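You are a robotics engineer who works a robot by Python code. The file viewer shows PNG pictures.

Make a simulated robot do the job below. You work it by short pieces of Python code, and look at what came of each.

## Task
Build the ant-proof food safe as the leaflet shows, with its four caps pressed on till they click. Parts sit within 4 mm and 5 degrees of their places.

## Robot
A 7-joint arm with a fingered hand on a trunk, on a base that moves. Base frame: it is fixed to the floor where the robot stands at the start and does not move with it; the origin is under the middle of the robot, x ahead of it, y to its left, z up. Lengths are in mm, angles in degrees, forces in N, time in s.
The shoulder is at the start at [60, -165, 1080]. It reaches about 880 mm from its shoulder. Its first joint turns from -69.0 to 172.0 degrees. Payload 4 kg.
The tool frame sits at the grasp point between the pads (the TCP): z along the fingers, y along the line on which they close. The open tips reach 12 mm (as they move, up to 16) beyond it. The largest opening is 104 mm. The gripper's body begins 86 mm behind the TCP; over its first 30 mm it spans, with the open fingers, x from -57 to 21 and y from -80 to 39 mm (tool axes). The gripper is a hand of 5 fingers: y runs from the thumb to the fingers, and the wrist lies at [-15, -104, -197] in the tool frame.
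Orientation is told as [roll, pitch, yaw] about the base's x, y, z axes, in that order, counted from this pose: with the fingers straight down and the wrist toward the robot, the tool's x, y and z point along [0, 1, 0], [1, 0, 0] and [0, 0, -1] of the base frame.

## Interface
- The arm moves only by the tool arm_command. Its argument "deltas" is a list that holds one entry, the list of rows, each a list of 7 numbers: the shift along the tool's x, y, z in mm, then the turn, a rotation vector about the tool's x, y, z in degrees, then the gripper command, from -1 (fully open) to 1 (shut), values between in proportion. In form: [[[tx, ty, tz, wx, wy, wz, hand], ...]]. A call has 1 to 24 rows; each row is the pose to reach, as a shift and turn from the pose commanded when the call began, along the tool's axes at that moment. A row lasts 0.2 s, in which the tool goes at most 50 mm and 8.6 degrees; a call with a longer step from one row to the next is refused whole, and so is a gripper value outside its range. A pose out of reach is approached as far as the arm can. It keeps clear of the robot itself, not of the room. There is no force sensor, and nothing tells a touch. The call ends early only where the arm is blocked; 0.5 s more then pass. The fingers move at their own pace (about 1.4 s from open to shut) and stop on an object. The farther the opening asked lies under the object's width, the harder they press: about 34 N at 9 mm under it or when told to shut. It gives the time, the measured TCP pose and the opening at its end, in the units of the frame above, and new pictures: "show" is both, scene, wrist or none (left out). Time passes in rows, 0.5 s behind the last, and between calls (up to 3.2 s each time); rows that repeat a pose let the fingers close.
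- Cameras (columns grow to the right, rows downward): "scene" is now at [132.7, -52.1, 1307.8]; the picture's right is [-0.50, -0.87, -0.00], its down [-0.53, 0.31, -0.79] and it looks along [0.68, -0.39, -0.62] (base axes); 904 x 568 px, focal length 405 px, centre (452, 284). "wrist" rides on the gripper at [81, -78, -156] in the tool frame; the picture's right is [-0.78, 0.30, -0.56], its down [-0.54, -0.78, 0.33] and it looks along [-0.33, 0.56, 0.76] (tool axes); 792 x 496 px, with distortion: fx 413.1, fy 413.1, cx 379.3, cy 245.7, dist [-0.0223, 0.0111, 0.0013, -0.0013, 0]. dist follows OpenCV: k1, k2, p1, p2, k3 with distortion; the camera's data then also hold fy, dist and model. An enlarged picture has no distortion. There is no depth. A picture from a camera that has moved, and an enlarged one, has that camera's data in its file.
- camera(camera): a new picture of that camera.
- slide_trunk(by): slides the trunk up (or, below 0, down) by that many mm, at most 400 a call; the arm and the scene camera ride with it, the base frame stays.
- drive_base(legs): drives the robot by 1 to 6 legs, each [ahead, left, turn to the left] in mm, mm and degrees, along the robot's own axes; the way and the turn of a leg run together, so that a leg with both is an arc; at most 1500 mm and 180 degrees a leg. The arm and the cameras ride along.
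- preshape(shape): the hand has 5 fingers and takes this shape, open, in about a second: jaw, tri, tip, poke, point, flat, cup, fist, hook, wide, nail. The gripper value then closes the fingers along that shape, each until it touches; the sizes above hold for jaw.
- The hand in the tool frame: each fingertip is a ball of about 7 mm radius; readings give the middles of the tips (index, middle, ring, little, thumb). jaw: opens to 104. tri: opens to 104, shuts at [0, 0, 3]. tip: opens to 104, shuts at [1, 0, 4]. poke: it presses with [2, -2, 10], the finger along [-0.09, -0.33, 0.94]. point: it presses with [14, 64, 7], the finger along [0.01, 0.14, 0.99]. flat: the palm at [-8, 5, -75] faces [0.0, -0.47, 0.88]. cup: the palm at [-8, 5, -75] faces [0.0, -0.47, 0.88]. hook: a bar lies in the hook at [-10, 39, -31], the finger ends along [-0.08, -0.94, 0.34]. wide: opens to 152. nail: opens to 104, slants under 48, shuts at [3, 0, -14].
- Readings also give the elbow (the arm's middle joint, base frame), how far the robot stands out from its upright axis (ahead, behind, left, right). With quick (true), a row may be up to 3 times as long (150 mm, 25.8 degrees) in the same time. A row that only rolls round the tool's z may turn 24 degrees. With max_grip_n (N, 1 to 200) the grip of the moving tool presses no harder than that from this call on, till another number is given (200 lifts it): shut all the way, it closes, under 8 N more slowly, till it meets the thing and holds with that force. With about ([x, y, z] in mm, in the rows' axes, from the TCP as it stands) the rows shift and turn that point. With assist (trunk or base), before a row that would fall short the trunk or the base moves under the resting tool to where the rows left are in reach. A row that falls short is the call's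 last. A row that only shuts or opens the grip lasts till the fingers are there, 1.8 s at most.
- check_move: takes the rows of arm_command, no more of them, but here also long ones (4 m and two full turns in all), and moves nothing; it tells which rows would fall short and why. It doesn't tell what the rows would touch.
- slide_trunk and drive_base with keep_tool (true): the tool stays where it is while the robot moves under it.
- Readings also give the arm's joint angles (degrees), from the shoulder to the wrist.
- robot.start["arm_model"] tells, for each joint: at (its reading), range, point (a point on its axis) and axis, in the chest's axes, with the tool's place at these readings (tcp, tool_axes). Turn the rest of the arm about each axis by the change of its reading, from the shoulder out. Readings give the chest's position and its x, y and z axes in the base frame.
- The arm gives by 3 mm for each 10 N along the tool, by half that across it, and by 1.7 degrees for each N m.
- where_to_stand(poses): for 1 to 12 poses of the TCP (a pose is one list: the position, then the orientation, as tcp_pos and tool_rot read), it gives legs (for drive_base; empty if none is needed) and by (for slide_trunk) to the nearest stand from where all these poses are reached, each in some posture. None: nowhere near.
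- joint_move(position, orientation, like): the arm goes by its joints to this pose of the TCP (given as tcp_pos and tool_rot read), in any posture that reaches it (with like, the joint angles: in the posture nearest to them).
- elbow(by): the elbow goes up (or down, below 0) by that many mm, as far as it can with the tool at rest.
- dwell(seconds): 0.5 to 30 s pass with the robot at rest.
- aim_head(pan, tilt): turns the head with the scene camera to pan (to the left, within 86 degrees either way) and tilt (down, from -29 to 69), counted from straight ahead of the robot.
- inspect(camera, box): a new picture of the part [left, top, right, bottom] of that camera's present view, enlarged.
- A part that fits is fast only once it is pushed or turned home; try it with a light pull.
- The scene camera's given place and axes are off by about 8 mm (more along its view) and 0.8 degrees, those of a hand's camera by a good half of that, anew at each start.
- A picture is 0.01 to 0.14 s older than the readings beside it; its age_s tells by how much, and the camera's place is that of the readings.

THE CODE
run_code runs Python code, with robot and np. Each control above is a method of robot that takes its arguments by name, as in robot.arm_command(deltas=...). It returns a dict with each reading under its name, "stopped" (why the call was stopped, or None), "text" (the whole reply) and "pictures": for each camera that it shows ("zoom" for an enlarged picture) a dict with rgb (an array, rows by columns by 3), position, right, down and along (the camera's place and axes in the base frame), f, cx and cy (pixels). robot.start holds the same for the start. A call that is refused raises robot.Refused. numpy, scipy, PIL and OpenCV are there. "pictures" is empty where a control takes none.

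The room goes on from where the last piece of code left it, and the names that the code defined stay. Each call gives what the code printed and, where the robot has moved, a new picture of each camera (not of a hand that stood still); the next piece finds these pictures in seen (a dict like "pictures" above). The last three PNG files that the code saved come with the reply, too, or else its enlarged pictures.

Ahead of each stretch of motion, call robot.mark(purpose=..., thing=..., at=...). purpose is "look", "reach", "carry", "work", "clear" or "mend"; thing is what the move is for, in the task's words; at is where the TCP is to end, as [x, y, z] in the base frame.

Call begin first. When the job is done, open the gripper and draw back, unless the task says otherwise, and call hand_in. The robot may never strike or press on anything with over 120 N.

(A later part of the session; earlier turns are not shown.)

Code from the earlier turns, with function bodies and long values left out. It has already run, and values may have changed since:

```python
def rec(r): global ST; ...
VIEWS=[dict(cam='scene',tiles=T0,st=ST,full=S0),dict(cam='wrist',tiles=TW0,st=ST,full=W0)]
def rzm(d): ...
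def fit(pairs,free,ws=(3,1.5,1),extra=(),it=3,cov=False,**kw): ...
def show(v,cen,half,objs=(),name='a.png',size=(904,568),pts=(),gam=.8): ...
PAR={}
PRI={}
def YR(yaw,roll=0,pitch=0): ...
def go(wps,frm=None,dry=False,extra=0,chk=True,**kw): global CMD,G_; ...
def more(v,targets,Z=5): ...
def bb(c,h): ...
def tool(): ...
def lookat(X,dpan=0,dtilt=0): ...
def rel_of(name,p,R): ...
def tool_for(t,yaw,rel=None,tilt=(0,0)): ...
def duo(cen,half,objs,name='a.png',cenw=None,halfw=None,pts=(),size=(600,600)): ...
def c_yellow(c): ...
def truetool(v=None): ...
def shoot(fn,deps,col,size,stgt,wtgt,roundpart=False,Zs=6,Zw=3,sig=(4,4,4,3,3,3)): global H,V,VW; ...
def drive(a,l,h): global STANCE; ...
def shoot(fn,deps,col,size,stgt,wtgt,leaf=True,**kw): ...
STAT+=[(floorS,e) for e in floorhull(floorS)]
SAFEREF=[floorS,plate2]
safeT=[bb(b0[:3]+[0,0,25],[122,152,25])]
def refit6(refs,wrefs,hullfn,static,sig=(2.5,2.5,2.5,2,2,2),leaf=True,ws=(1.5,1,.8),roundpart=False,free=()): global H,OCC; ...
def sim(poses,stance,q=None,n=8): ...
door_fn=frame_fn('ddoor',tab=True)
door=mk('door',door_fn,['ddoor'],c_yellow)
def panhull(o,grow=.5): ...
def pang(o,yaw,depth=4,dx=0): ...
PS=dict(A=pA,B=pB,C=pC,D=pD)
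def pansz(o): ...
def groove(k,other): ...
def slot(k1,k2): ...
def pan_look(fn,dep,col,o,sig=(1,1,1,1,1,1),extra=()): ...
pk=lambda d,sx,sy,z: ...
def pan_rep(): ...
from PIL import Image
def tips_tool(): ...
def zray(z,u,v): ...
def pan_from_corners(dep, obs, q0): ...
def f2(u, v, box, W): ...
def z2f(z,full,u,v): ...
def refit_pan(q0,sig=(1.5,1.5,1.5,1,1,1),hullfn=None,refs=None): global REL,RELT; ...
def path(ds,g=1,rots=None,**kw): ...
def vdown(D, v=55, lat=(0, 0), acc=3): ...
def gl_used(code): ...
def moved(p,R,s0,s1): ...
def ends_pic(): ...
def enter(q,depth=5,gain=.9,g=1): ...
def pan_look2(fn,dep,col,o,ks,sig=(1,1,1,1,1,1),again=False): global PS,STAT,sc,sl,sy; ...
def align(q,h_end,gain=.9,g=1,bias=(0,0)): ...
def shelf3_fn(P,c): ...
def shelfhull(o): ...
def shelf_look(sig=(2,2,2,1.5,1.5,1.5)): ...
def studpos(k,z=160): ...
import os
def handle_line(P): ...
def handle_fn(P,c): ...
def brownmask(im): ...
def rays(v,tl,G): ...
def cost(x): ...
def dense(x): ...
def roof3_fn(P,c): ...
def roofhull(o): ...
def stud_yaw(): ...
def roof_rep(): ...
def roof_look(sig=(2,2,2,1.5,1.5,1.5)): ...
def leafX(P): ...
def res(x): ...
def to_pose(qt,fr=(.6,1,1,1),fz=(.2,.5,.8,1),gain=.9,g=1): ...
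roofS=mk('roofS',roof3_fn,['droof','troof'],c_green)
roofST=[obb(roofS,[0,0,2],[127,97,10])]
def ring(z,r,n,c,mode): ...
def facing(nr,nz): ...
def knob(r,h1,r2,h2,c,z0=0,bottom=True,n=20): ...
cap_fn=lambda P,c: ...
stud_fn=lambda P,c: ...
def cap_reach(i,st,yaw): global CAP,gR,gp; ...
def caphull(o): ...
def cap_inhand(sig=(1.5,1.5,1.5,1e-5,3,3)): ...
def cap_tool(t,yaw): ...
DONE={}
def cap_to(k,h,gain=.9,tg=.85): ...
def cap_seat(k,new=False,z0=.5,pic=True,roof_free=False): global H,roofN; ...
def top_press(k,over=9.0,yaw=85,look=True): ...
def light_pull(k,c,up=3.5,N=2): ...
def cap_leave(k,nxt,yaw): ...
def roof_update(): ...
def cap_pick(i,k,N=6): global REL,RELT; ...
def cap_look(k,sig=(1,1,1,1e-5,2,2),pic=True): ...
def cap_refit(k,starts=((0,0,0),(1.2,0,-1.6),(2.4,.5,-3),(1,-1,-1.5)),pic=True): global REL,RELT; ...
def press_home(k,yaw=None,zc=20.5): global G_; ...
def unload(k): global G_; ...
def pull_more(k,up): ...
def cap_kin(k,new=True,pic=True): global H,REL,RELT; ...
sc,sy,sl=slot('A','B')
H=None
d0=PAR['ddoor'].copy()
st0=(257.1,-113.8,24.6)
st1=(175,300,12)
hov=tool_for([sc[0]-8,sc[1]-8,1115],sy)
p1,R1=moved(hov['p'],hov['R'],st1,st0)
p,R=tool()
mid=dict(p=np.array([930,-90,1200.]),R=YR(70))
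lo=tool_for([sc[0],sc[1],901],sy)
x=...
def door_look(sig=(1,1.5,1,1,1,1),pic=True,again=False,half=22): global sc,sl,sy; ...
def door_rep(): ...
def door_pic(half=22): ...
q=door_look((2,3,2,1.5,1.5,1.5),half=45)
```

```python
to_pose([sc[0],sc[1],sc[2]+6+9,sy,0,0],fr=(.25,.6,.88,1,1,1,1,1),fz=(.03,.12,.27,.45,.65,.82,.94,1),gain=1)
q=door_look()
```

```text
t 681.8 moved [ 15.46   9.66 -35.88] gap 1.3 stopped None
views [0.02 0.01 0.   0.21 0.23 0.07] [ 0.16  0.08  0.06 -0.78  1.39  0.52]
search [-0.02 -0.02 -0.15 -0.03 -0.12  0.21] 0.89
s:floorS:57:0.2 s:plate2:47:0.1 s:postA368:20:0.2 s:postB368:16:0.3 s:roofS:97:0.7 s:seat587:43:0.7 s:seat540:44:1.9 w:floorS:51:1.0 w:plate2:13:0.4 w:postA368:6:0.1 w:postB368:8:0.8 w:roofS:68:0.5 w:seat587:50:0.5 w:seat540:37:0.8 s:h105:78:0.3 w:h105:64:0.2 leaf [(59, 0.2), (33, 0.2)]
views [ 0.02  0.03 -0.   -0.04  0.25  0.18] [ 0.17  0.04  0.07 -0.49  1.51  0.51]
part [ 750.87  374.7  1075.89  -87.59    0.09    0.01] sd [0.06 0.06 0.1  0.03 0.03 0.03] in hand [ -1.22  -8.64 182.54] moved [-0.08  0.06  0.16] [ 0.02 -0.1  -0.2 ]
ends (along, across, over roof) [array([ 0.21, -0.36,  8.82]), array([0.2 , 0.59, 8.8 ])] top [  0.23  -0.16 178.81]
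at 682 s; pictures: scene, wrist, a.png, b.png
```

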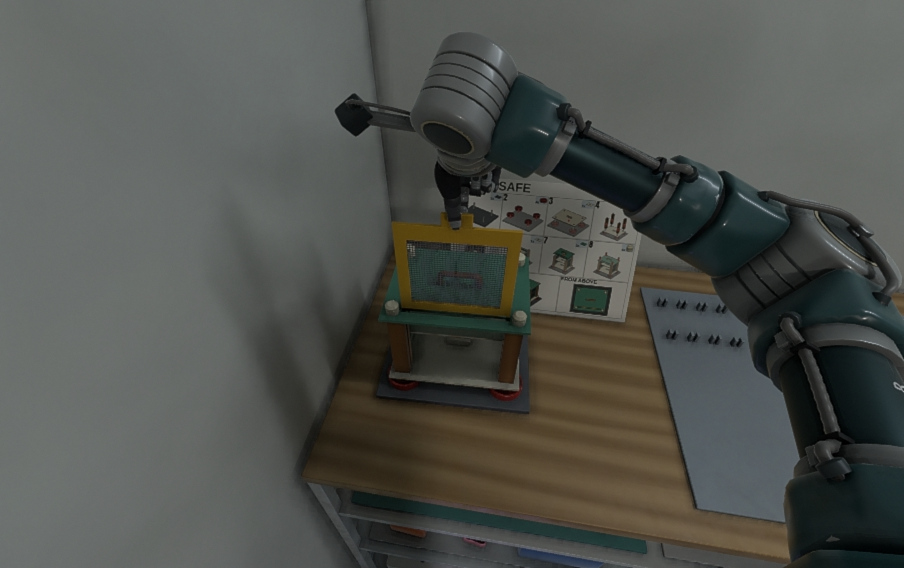

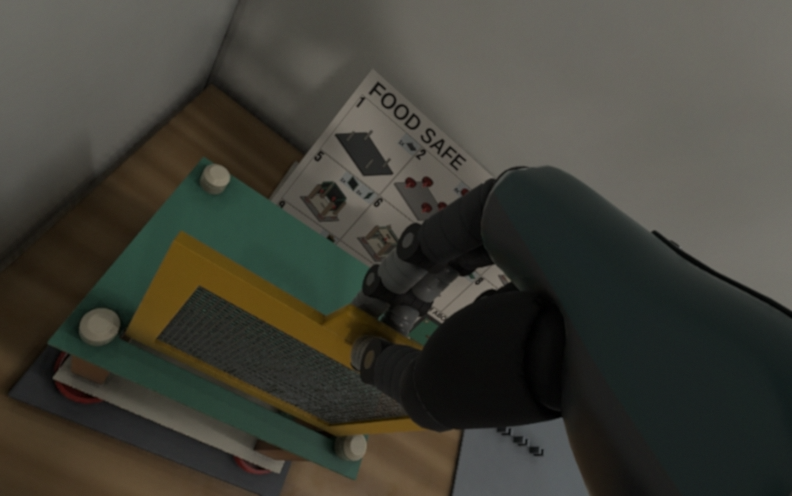

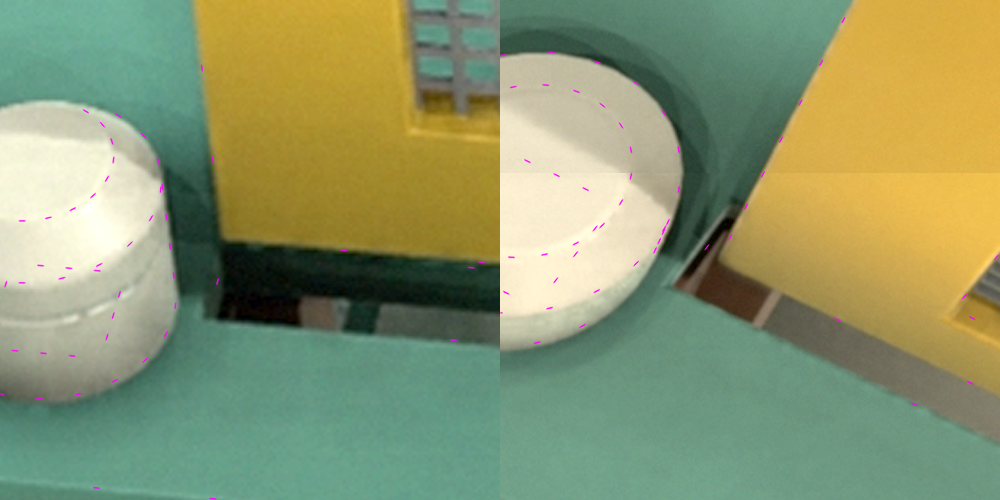

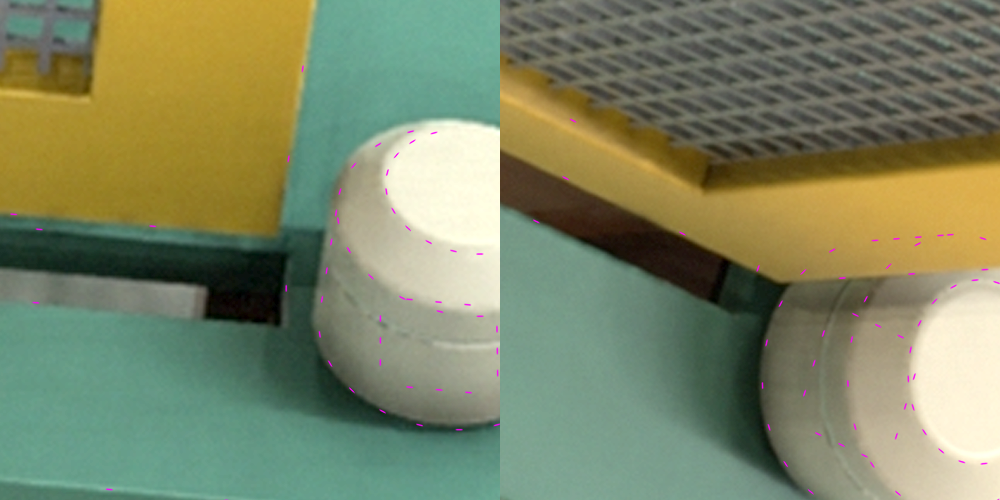

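```python
dy=-.3
path([[-.1,.1,-1.5],[-.1,.15,-4.5],[-.1,.15,-8],[-.1,.15,-11],[-.1,.15,-12.3]],rots=[[0,0,dy*f] for f in(.6,1,1,1,1)],g=1)
q=door_look()
```

```text
t 683.1 moved [  0.35  -0.42 -12.39] gap 1.3 stopped None
views [0.02 0.01 0.   0.2  0.16 0.1 ] [ 0.07  0.14  0.   -0.66  1.26 -0.28]
search [ 0.07 -0.13 -0.12  0.04 -0.08 -0.15] 0.87
s:floorS:57:0.2 s:plate2:47:0.2 s:postA368:19:0.3 s:postB368:16:0.2 s:roofS:89:0.7 s:seat587:41:0.6 s:seat540:43:2.0 w:floorS:51:1.0 w:plate2:13:0.5 w:postA368:6:0.3 w:postB368:8:0.9 w:roofS:68:0.5 w:seat587:47:0.7 w:seat540:33:0.8 s:h106:64:0.5 w:h106:50:0.3 leaf [(52, 0.2), (33, 0.2)]
views [ 0.02  0.03 -0.   -0.11  0.12  0.21] [ 0.09  0.1   0.02 -0.31  1.43 -0.27]
part [ 750.1   374.39 1064.1   -88.05   -0.14    0.08] sd [0.13 0.06 0.12 0.04 0.06 0.03] in hand [ -1.18  -9.13 182.69] moved [ 0.04 -0.49  0.15] [ 0.2   0.01 -0.03]
ends (along, across, over roof) [array([ 0.49, -0.42, -2.85]), array([ 0.49, -0.9 , -3.11])] top [  0.73  -0.25 167.02]
at 683 s; pictures: scene, wrist, a.png, b.png
```

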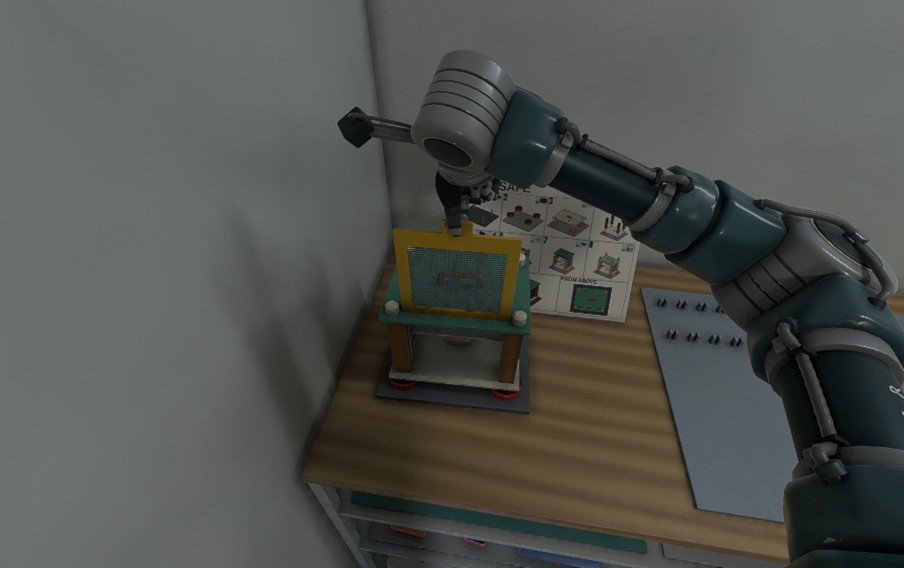

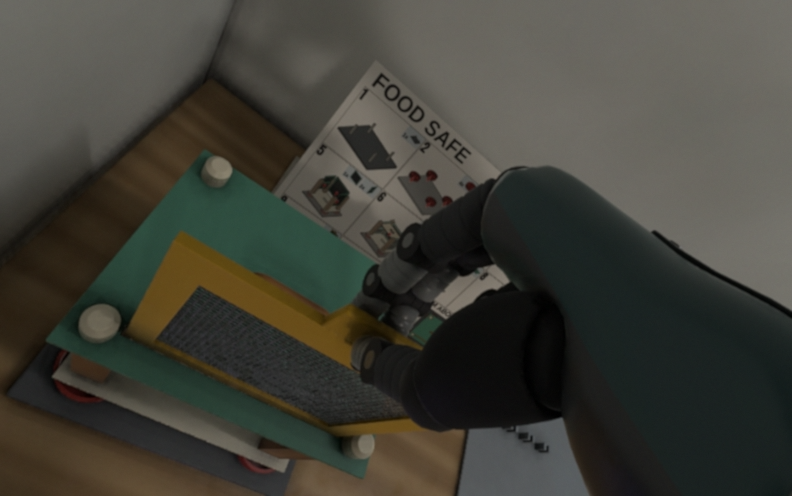

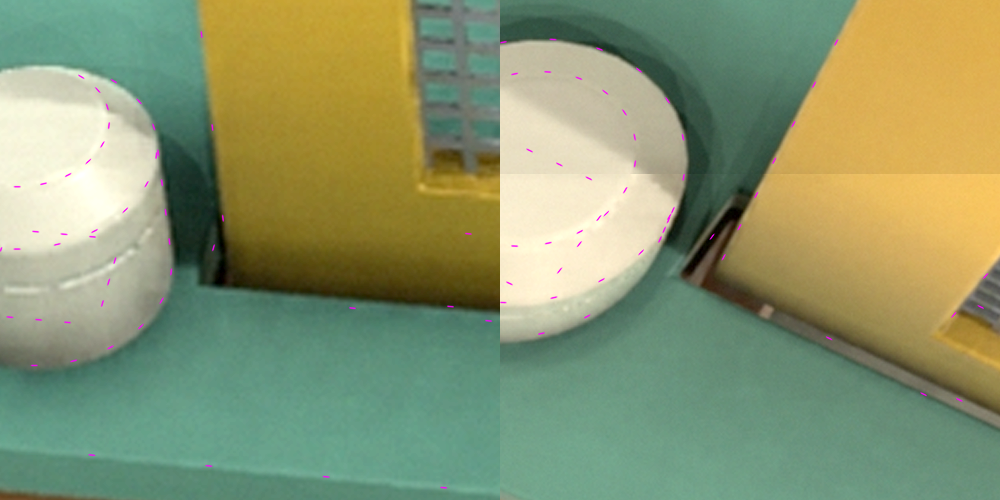

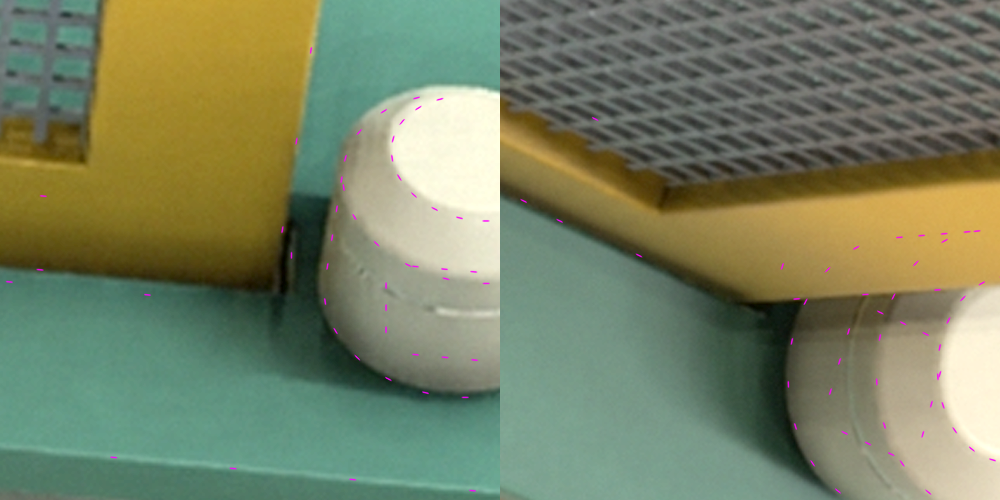

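```python
path([[.4,.25,-.4],[.65,.4,-.9],[.65,.4,-1.2]],rots=[[0,0,.1*f] for f in(.6,1,1)],g=1)
q=door_look()
```

```text
t 684.0 moved [ 1.3   1.26 -1.32] gap 1.3 stopped None
views [0.02 0.01 0.01 0.28 0.15 0.05] [ 0.04  0.1   0.03  0.21  1.79 -0.52]
search [-0.06  0.1  -0.12 -0.04 -0.08 -0.64] 0.88
s:floorS:57:0.2 s:plate2:47:0.2 s:postA368:19:0.2 s:postB368:17:0.2 s:roofS:89:0.7 s:seat587:43:0.7 s:seat540:42:1.8 w:floorS:51:1.0 w:plate2:13:0.5 w:postA368:6:0.2 w:postB368:8:0.8 w:roofS:68:0.6 w:seat587:48:0.6 w:seat540:32:0.8 s:h107:64:0.6 w:h107:51:0.2 leaf [(52, 0.2), (33, 0.1)]
views [0.02 0.02 0.   0.06 0.14 0.16] [ 0.05  0.07  0.05  0.47  1.89 -0.53]
part [ 750.48  374.8  1063.08  -88.65   -0.31   -0.02] sd [0.13 0.06 0.12 0.04 0.06 0.03] in hand [ -1.17  -9.59 182.76] moved [ 0.01 -0.47  0.07] [ 0.14 -0.11  0.62]
ends (along, across, over roof) [array([ 0.1 ,  0.91, -4.04]), array([ 0.08, -1.45, -3.98])] top [  0.05   0.64 165.99]
at 684 s; pictures: scene, wrist, a.png, b.png
```

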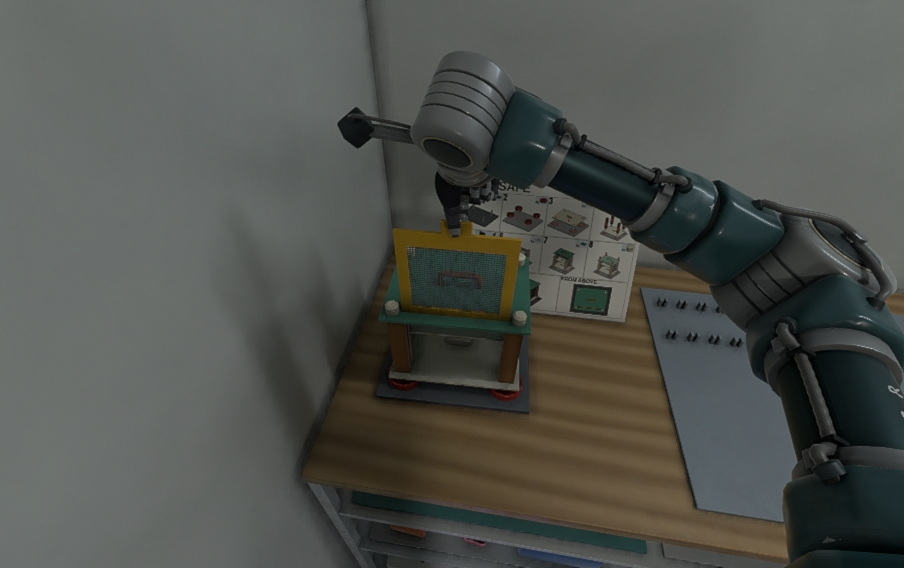

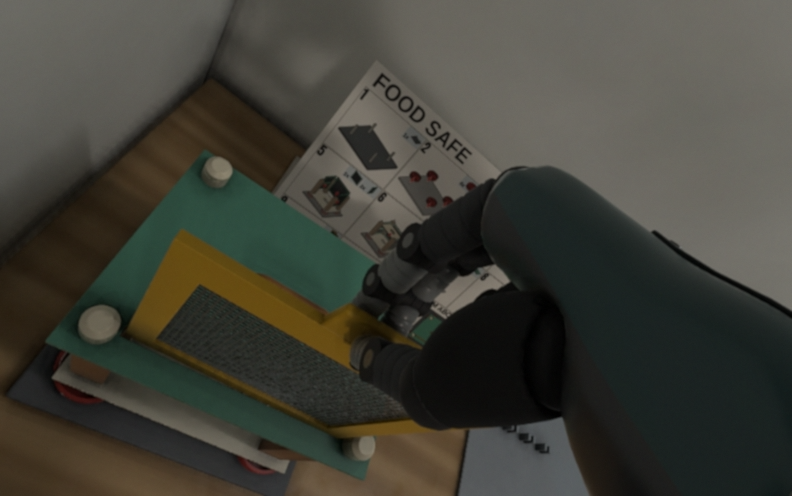

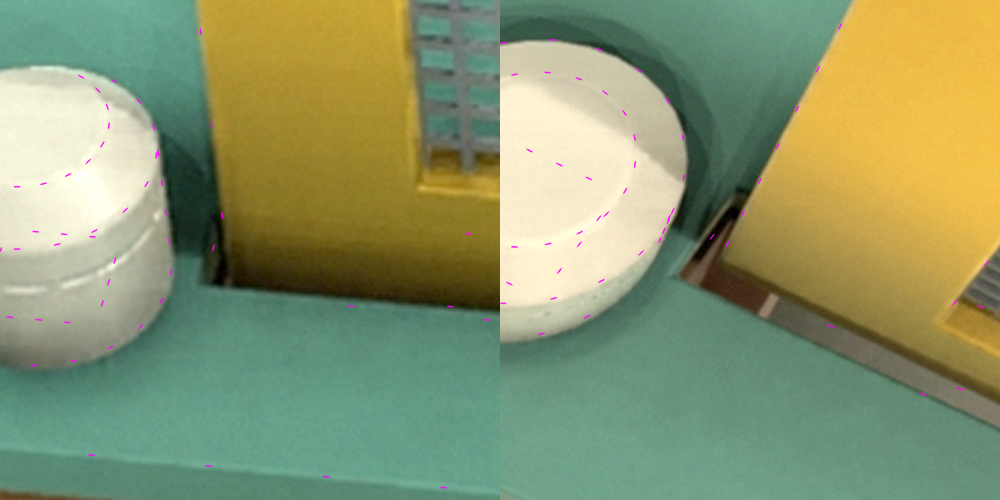

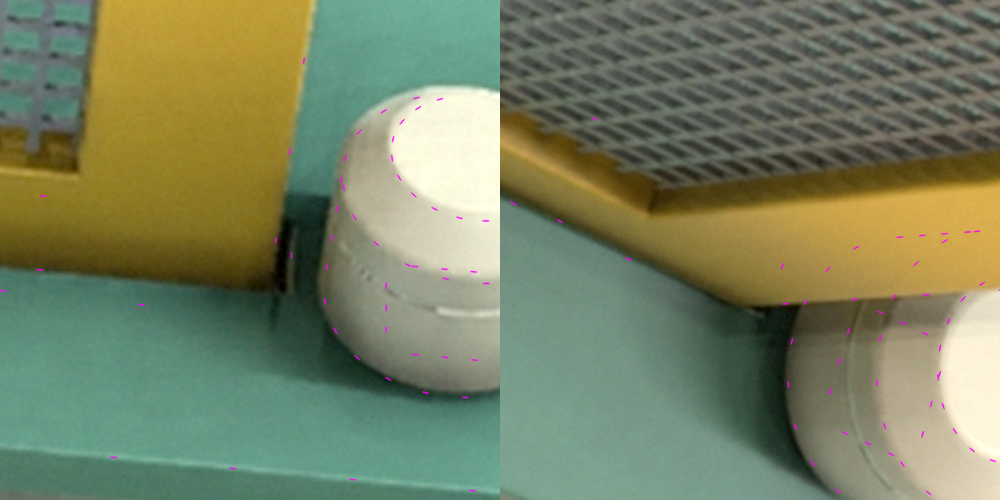

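```python
path([[.1,0,0],[.2,0,0],[.2,0,0]],rots=[[0,0,.7*f] for f in(.55,1,1)],g=1)
print(ST['fingertips'])
q=door_look()
```

```text
t 684.7 moved [-0.46 -0.17  1.2 ] gap 1.2 stopped None
[[8.7, 6.6, 3.7], [-8.3, 6.7, 4.0], [-24.6, -3.6, -65.6], [-37.6, -5.6, -69.6], [0.8, -7.9, 3.1]]
views [0.02 0.   0.01 0.33 0.16 0.02] [ 0.04 -0.04  0.14 -0.42  1.32 -0.34]
search [-0.14 -0.17 -0.05  0.02 -0.56 -0.48] 0.87
s:floorS:57:0.2 s:plate2:47:0.2 s:postA368:19:0.3 s:postB368:16:0.2 s:roofS:89:0.7 s:seat587:41:0.7 s:seat540:44:1.8 w:floorS:51:1.0 w:plate2:13:0.5 w:postA368:6:0.3 w:postB368:8:0.8 w:roofS:70:0.6 w:seat587:48:0.6 w:seat540:33:0.8 s:h108:64:0.5 w:h108:51:0.2 leaf [(52, 0.2), (31, 0.2)]
views [0.02 0.02 0.   0.07 0.16 0.14] [ 0.06 -0.08  0.16 -0.09  1.45 -0.35]
part [ 750.75  375.68 1063.71  -88.46   -0.11   -0.02] sd [0.13 0.06 0.12 0.04 0.06 0.03] in hand [ -1.36  -8.73 182.77] moved [-0.18  0.87  0.02] [-0.28 -0.08  0.35]
ends (along, across, over roof) [array([-0.78,  0.92, -3.41]), array([-0.79, -0.85, -3.35])] top [ -0.84   0.37 166.62]
at 685 s; pictures: scene, wrist, a.png, b.png
```

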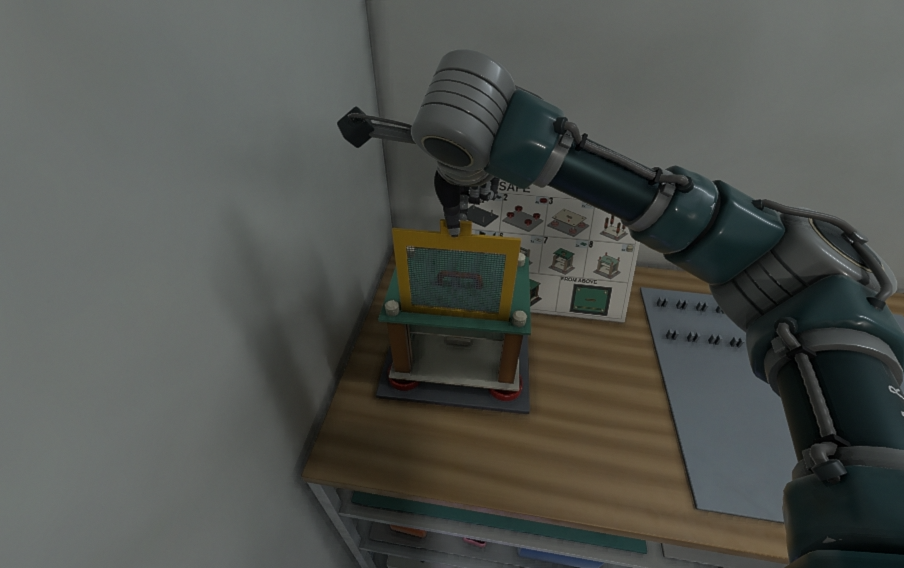

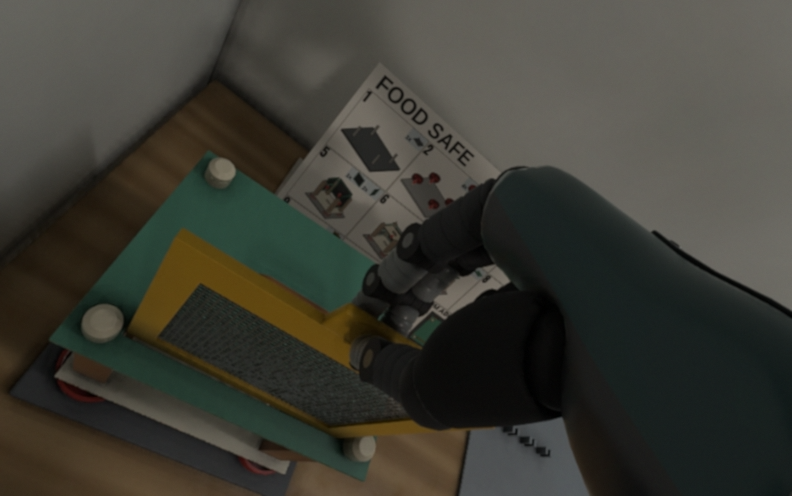

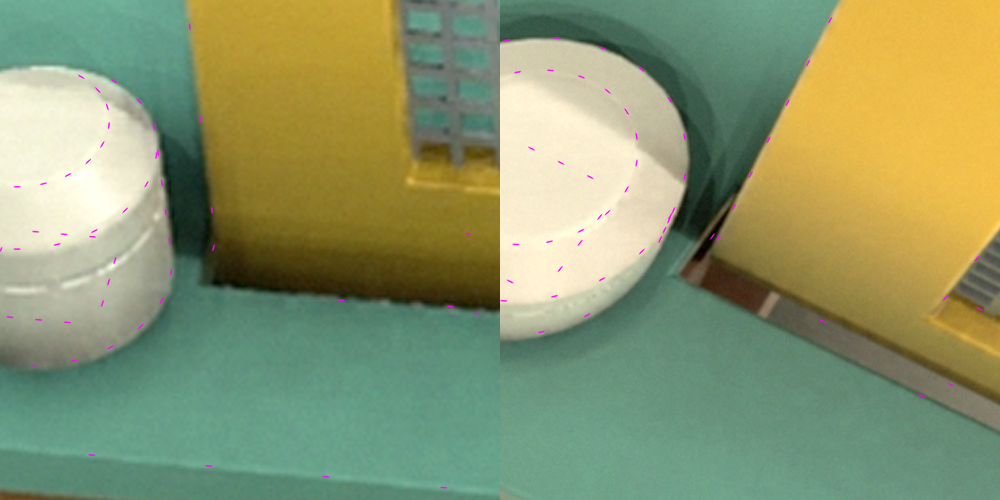

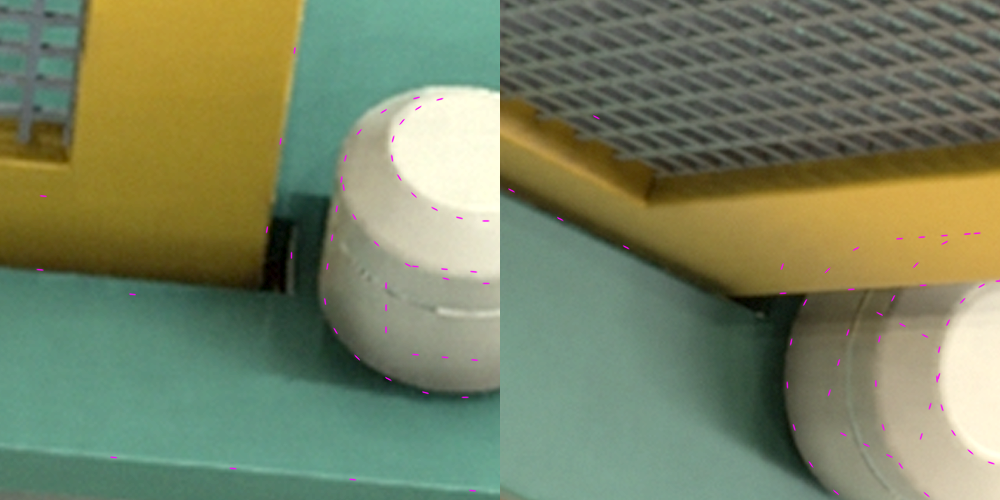

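```python
path([[0,-.35,-.2],[0,-.65,-.5],[0,-.65,-.6]],rots=[[0,0,.55*f] for f in(.55,1,1)],g=1)
print(ST['fingertips'])
q=door_look()
```

```text
t 685.7 moved [-0.13  0.41 -1.85] gap 0.2 stopped None
[[9.7, 8.2, 4.2], [-8.3, 6.7, 4.0], [-24.6, -3.6, -65.6], [-37.6, -5.6, -69.6], [0.8, -7.9, 3.1]]
views [ 0.03  0.01  0.01  0.4   0.26 -0.05] [ 0.13  0.02  0.01  1.09  1.97 -0.43]
search [-0.01  0.05 -0.25 -0.38  0.09 -0.37] 0.88
s:floorS:57:0.2 s:plate2:47:0.1 s:postA368:19:0.3 s:postB368:17:0.4 s:roofS:88:0.6 s:seat587:44:0.6 s:seat540:39:1.8 w:floorS:51:1.0 w:plate2:13:0.5 w:postA368:6:0.1 w:postB368:8:0.7 w:roofS:68:0.5 w:seat587:48:0.7 w:seat540:31:0.7 s:h109:64:0.5 w:h109:50:0.2 leaf [(52, 0.2), (31, 0.2)]
views [0.02 0.03 0.01 0.13 0.25 0.08] [ 0.15 -0.02  0.03  1.43  2.1  -0.43]
part [ 749.59  372.81 1062.49  -88.     -0.61   -0.62] sd [0.13 0.06 0.12 0.04 0.06 0.03] in hand [ -2.5   -9.84 182.99] moved [-1.14 -1.11  0.22] [ 0.4  -0.45  0.24]
ends (along, across, over roof) [array([ 2.05, -1.08, -5.56]), array([ 2.04, -1.38, -3.63])] top [  0.21   0.57 165.39]
at 686 s; pictures: scene, wrist, a.png, b.png
```

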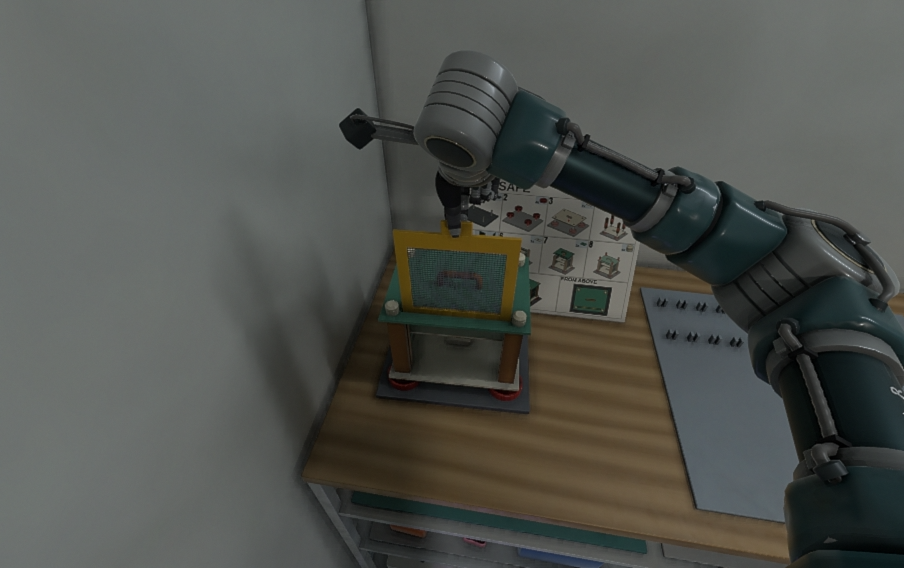

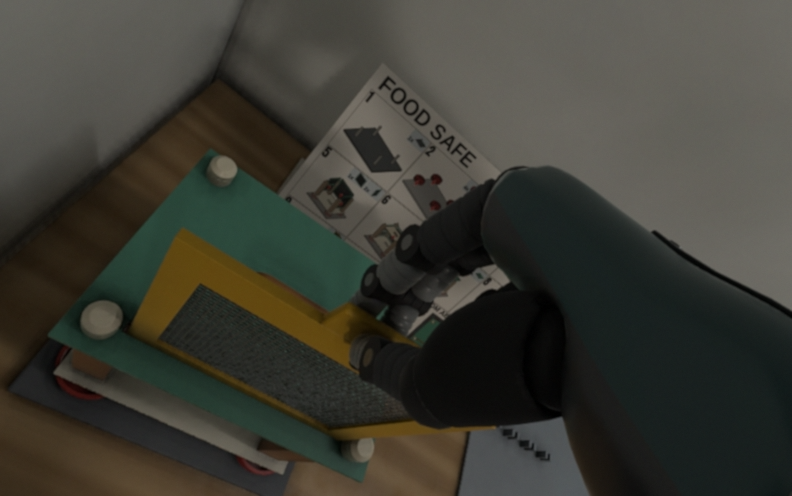

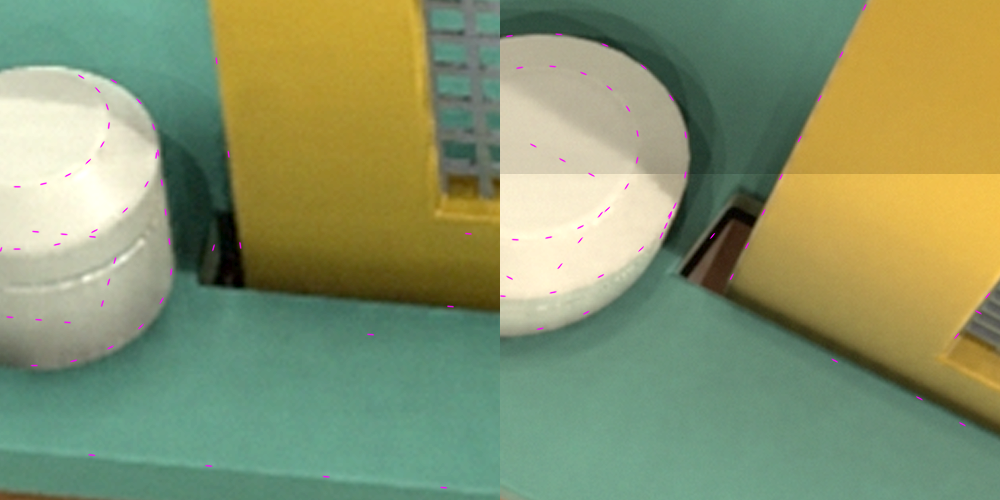

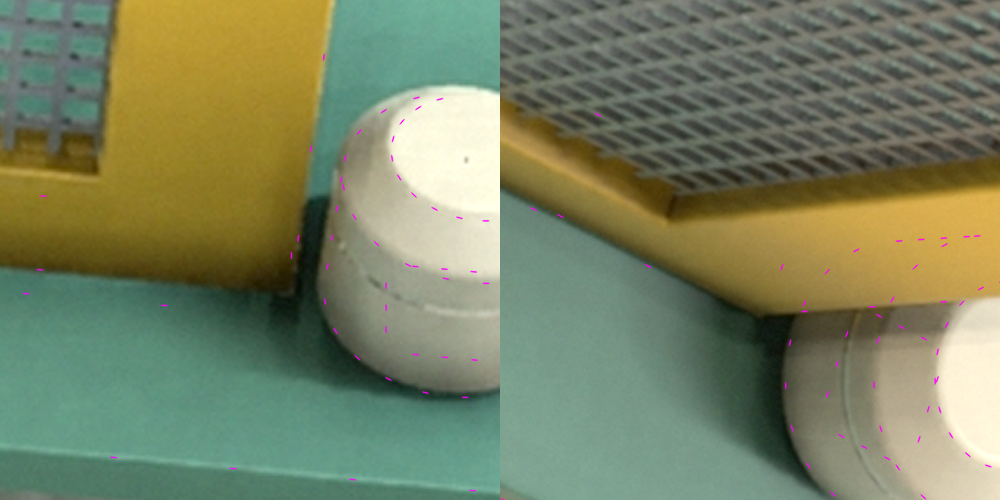

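```python
q=door_look(pic=False)
print(truetool()[0],tool()[0],ST['time'])
```

```text
views [ 0.02  0.01  0.01  0.44  0.22 -0.07] [ 0.13  0.02  0.01  1.12  1.98 -0.43]
search [-0.17 -0.24  0.04  0.08 -0.29 -0.08] 0.88
s:floorS:57:0.2 s:plate2:47:0.2 s:postA368:17:0.2 s:postB368:17:0.4 s:roofS:88:0.7 s:seat587:42:0.5 s:seat540:40:2.1 w:floorS:51:1.0 w:plate2:13:0.4 w:postA368:6:0.2 w:postB368:8:0.7 w:roofS:69:0.5 w:seat587:48:0.6 w:seat540:31:0.8 s:h110:64:0.5 w:h110:51:0.2 leaf [(52, 0.2), (31, 0.2)]
views [0.02 0.03 0.   0.17 0.22 0.06] [ 0.15 -0.02  0.02  1.43  2.1  -0.43]
part [ 749.57  372.81 1062.5   -87.99   -0.61   -0.61] sd [0.13 0.06 0.12 0.04 0.06 0.03] in hand [ -2.48  -9.85 182.99] moved [ 0.02 -0.02 -0.01] [ 0.01  0.01 -0.  ]
ends (along, across, over roof) [array([ 2.04, -1.11, -5.55]), array([ 2.03, -1.39, -3.62])] top [  0.22   0.57 165.4 ]
[ 752.11  374.8  1245.74] [ 753.08  376.68 1245.33] 685.7
at 686 s; pictures: 4762_zoom.png, 4763_zoom.png, 4764_zoom.png
```

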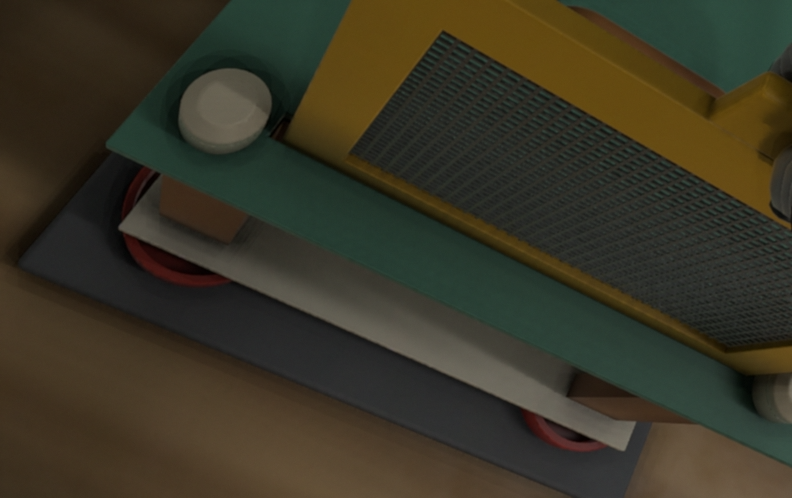

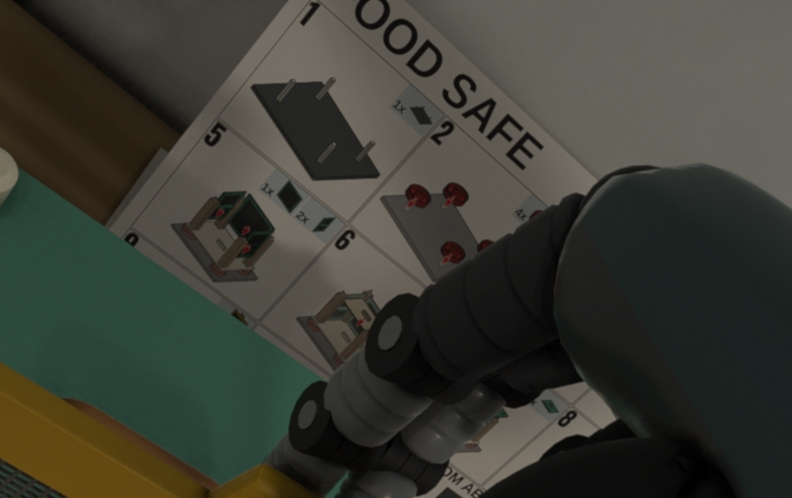

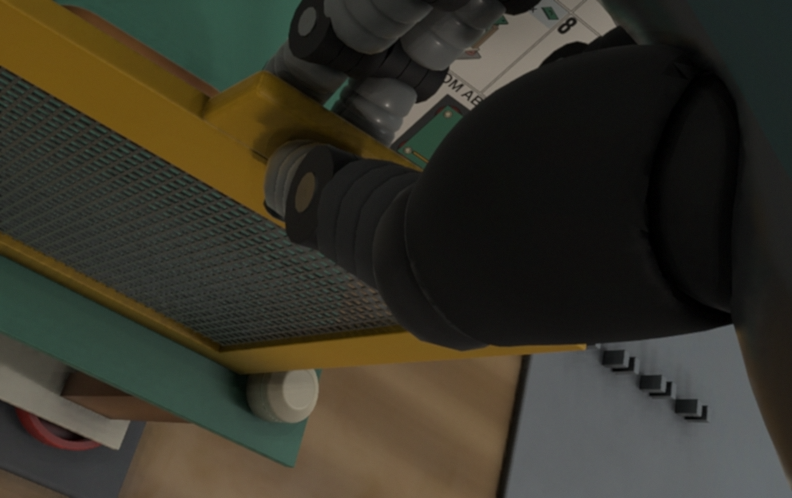

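```python
w=np.array([.38,-.33,.08])
path([[.1,.3,.1],[.2,.6,.2],[.2,.6,.2]],rots=[w*f for f in(.55,1,1)],g=1)
print(ST['fingertips'])
q=door_look()
```

```text
t 686.5 moved [0.33 0.46 0.8 ] gap 0.2 stopped None
[[9.7, 8.2, 4.2], [-8.3, 6.7, 4.0], [-24.6, -3.6, -65.6], [-37.6, -5.6, -69.6], [0.8, -7.9, 3.1]]
views [ 0.02  0.01  0.    0.23  0.18 -0.01] [ 0.    0.09  0.   -0.5   1.24  0.1 ]
search [-0.26 -0.3   0.18 -0.51 -0.36 -0.25] 0.87
s:floorS:57:0.2 s:plate2:47:0.2 s:postA368:20:0.3 s:postB368:16:0.3 s:roofS:88:0.7 s:seat587:43:0.6 s:seat540:41:2.0 w:floorS:51:1.2 w:plate2:12:0.5 w:postA368:7:0.3 w:postB368:9:0.8 w:roofS:68:0.5 w:seat587:50:0.8 w:seat540:36:0.8 s:h111:64:0.5 w:h111:51:0.2 leaf [(52, 0.2), (30, 0.2)]
views [ 0.02  0.03 -0.   -0.11  0.17  0.13] [ 0.03  0.04  0.03 -0.08  1.46  0.1 ]
part [ 751.22  372.8  1062.41  -88.07   -0.22   -1.09] sd [0.12 0.06 0.12 0.04 0.06 0.03] in hand [ -4.42 -10.13 182.84] moved [-1.94 -0.28 -0.15] [ 0.08 -0.6   0.08]
ends (along, across, over roof) [array([ 2.13,  0.68, -6.38]), array([ 2.1 ,  0.13, -2.98])] top [ -1.11   1.07 165.29]
at 687 s; pictures: scene, wrist, a.png, b.png
```

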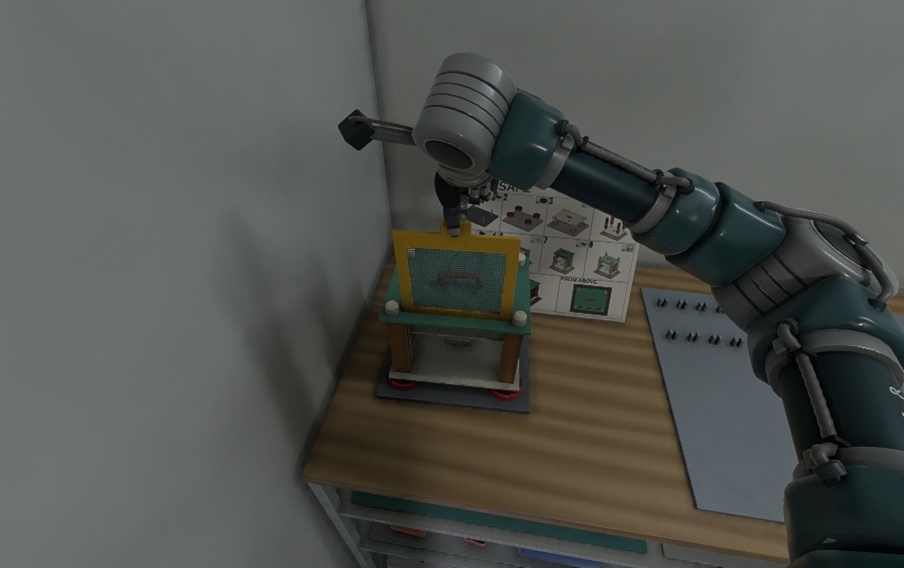

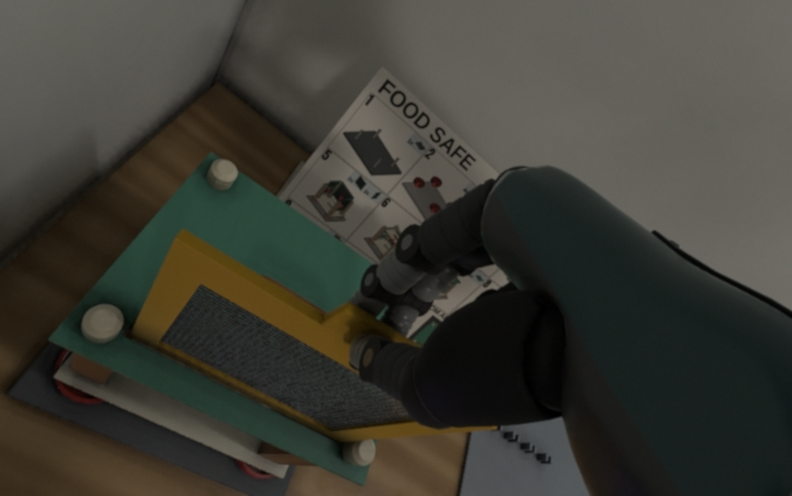

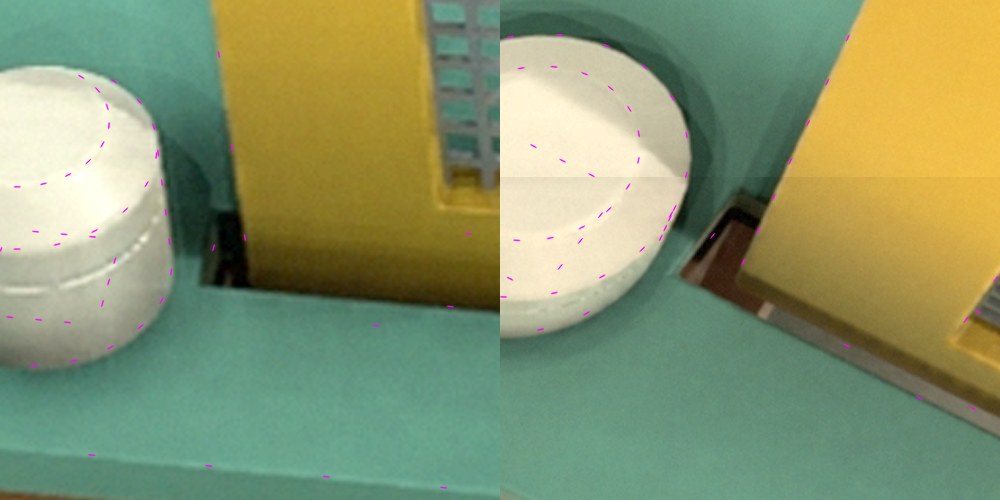

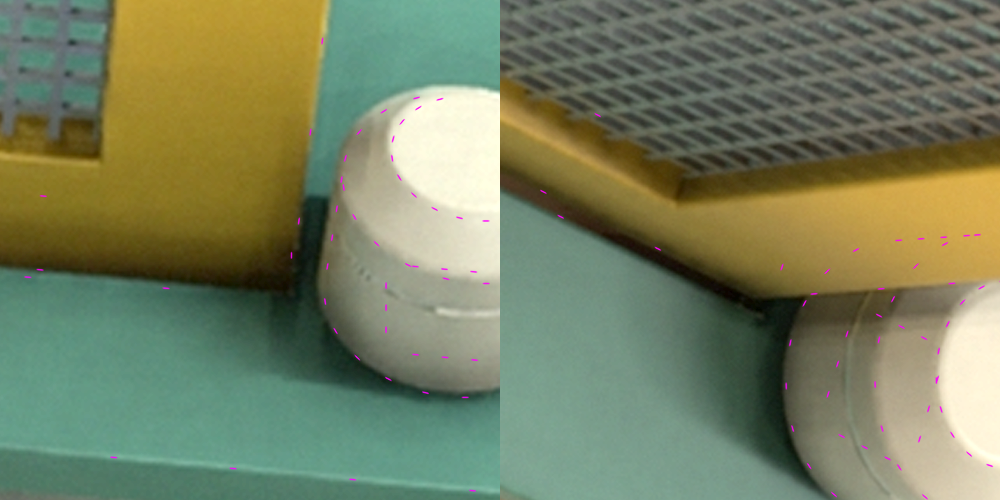

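```python
vs=list(VIEWS.values()) if isinstance(VIEWS,dict) else VIEWS
print(len(vs),[ (k,type(v)) for k,v in vs[-1].items()])
ws_=[v for v in vs[-20:] if v is not None and v.get('cam',v.get('camera'))=='wrist']
ss_=[v for v in vs[-20:] if v is not None and v.get('cam',v.get('camera'))=='scene']
print(len(ws_),len(ss_))
```

```text
396 [('cam', <class 'str'>), ('tiles', <class 'list'>), ('st', <class 'dict'>), ('full', <class 'dict'>), ('R', <class 'numpy.ndarray'>), ('p', <class 'numpy.ndarray'>), ('id', <class 'int'>), ('stance', <class 'int'>), ('tR', <class 'numpy.ndarray'>), ('tp', <class 'numpy.ndarray'>)]
10 10
at 687 s; pictures: none, as the robot has not moved
```

```python
ims=[];ims2=[]
for v,s in list(zip(ws_,ss_))[-8:]:
    pt=v['tp'];Rt=v['tR']
    if v['st']['time']==685.7 and v is ws_[-2]: continue
    x=np.array(v['tp']) 
    try:
        show(v,x+[0,0,0],34,[],name='t.png',size=(400,400));ims.append(np.array(Image.open('t.png')))
        show(s,x+[0,0,5],34,[],name='t.png',size=(400,400));ims2.append(np.array(Image.open('t.png')))
    except Exception as e: print(e)
    print(v['st']['time'],x,v['st']['fingertips'],v['st']['finger_gap'])
os.remove('t.png')
sel=[0,2,4,len(ims)-1]
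Image.fromarray(np.vstack([np.hstack([ims[i] for i in sel]),np.hstack([ims2[i] for i in sel])])).save('a.png')
```

```text
679.2 [ 736.77  365.55 1295.57] [[7.8, 6.9, 4.0], [-8.3, 6.7, 4.0], [-24.6, -3.6, -65.6], [-37.6, -5.6, -69.6], [-0.5, -8.2, 3.5]] 1.5
681.8 [ 752.24  375.21 1259.69] [[8.7, 6.6, 3.7], [-8.3, 6.7, 4.0], [-24.6, -3.6, -65.6], [-37.6, -5.6, -69.6], [-0.5, -8.2, 3.5]] 1.3
683.1 [ 752.59  374.79 1247.3 ] [[8.7, 6.6, 3.7], [-8.3, 6.7, 4.0], [-24.6, -3.6, -65.6], [-37.6, -5.6, -69.6], [-0.5, -8.2, 3.5]] 1.3
684.0 [ 753.89  376.04 1245.97] [[8.7, 6.6, 3.7], [-8.3, 6.7, 4.0], [-24.6, -3.6, -65.6], [-37.6, -5.6, -69.6], [0.8, -7.9, 3.1]] 1.3
684.7 [ 753.43  375.87 1247.18] [[8.7, 6.6, 3.7], [-8.3, 6.7, 4.0], [-24.6, -3.6, -65.6], [-37.6, -5.6, -69.6], [0.8, -7.9, 3.1]] 1.2
685.7 [ 753.3   376.28 1245.33] [[9.7, 8.2, 4.2], [-8.3, 6.7, 4.0], [-24.6, -3.6, -65.6], [-37.6, -5.6, -69.6], [0.8, -7.9, 3.1]] 0.2
686.5 [ 753.63  376.74 1246.12] [[9.7, 8.2, 4.2], [-8.3, 6.7, 4.0], [-24.6, -3.6, -65.6], [-37.6, -5.6, -69.6], [0.8, -7.9, 3.1]] 0.2
at 687 s; pictures: a.png
```

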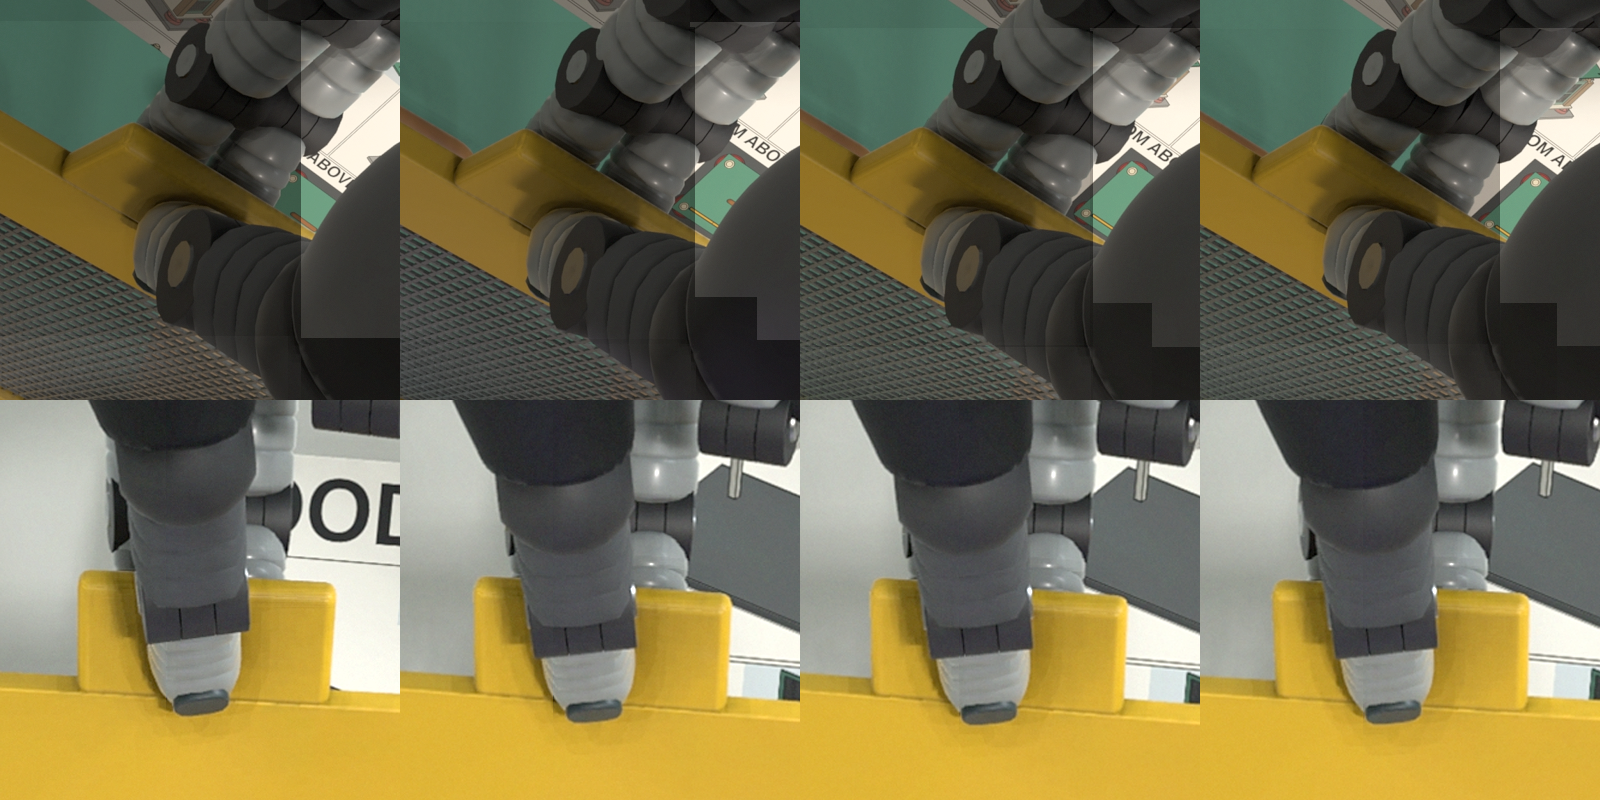

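```python
w=np.array([1.0,.04,.05])
path([[-.1,-.2,-.4],[-.25,-.5,-.8],[-.25,-.5,-1.0]],rots=[w*f for f in(.5,.9,1)],g=1)
print(ST['fingertips'])
q=door_look()
```

```text
t 687.6 moved [ 0.15 -0.91 -2.07] gap 1.0 stopped None
[[9.7, 8.2, 4.2], [-8.9, 7.5, 3.8], [-24.6, -3.6, -65.6], [-37.6, -5.6, -69.6], [0.8, -7.9, 3.1]]
views [ 0.03  0.    0.01  0.39  0.33 -0.07] [ 0.07  0.07 -0.01  0.48  1.02 -1.03]
search [-0.32 -0.45  0.35  0.48 -0.32  0.03] 0.88
s:floorS:57:0.3 s:plate2:47:0.2 s:postA368:20:0.3 s:postB368:17:0.2 s:roofS:89:0.6 s:seat587:42:0.7 s:seat540:44:1.9 w:floorS:51:1.1 w:plate2:11:0.3 w:postA368:7:0.3 w:postB368:9:0.8 w:roofS:69:0.5 w:seat587:46:0.7 w:seat540:39:0.8 s:h112:64:0.5 w:h112:49:0.2 leaf [(53, 0.2), (28, 0.2)]
views [0.03 0.02 0.   0.12 0.32 0.05] [ 0.08  0.03  0.01  0.8   1.17 -1.03]
part [ 751.67  376.91 1061.84  -87.87   -0.05    0.59] sd [0.13 0.06 0.12 0.04 0.06 0.03] in hand [ -3.39 -10.32 182.75] moved [ 1.03 -0.19 -0.09] [ 0.06  0.41 -0.18]
ends (along, across, over roof) [array([-1.97,  0.96, -4.33]), array([-1.98,  1.04, -6.17])] top [ -0.24   1.16 164.74]
at 688 s; pictures: scene, wrist, a.png, b.png
```

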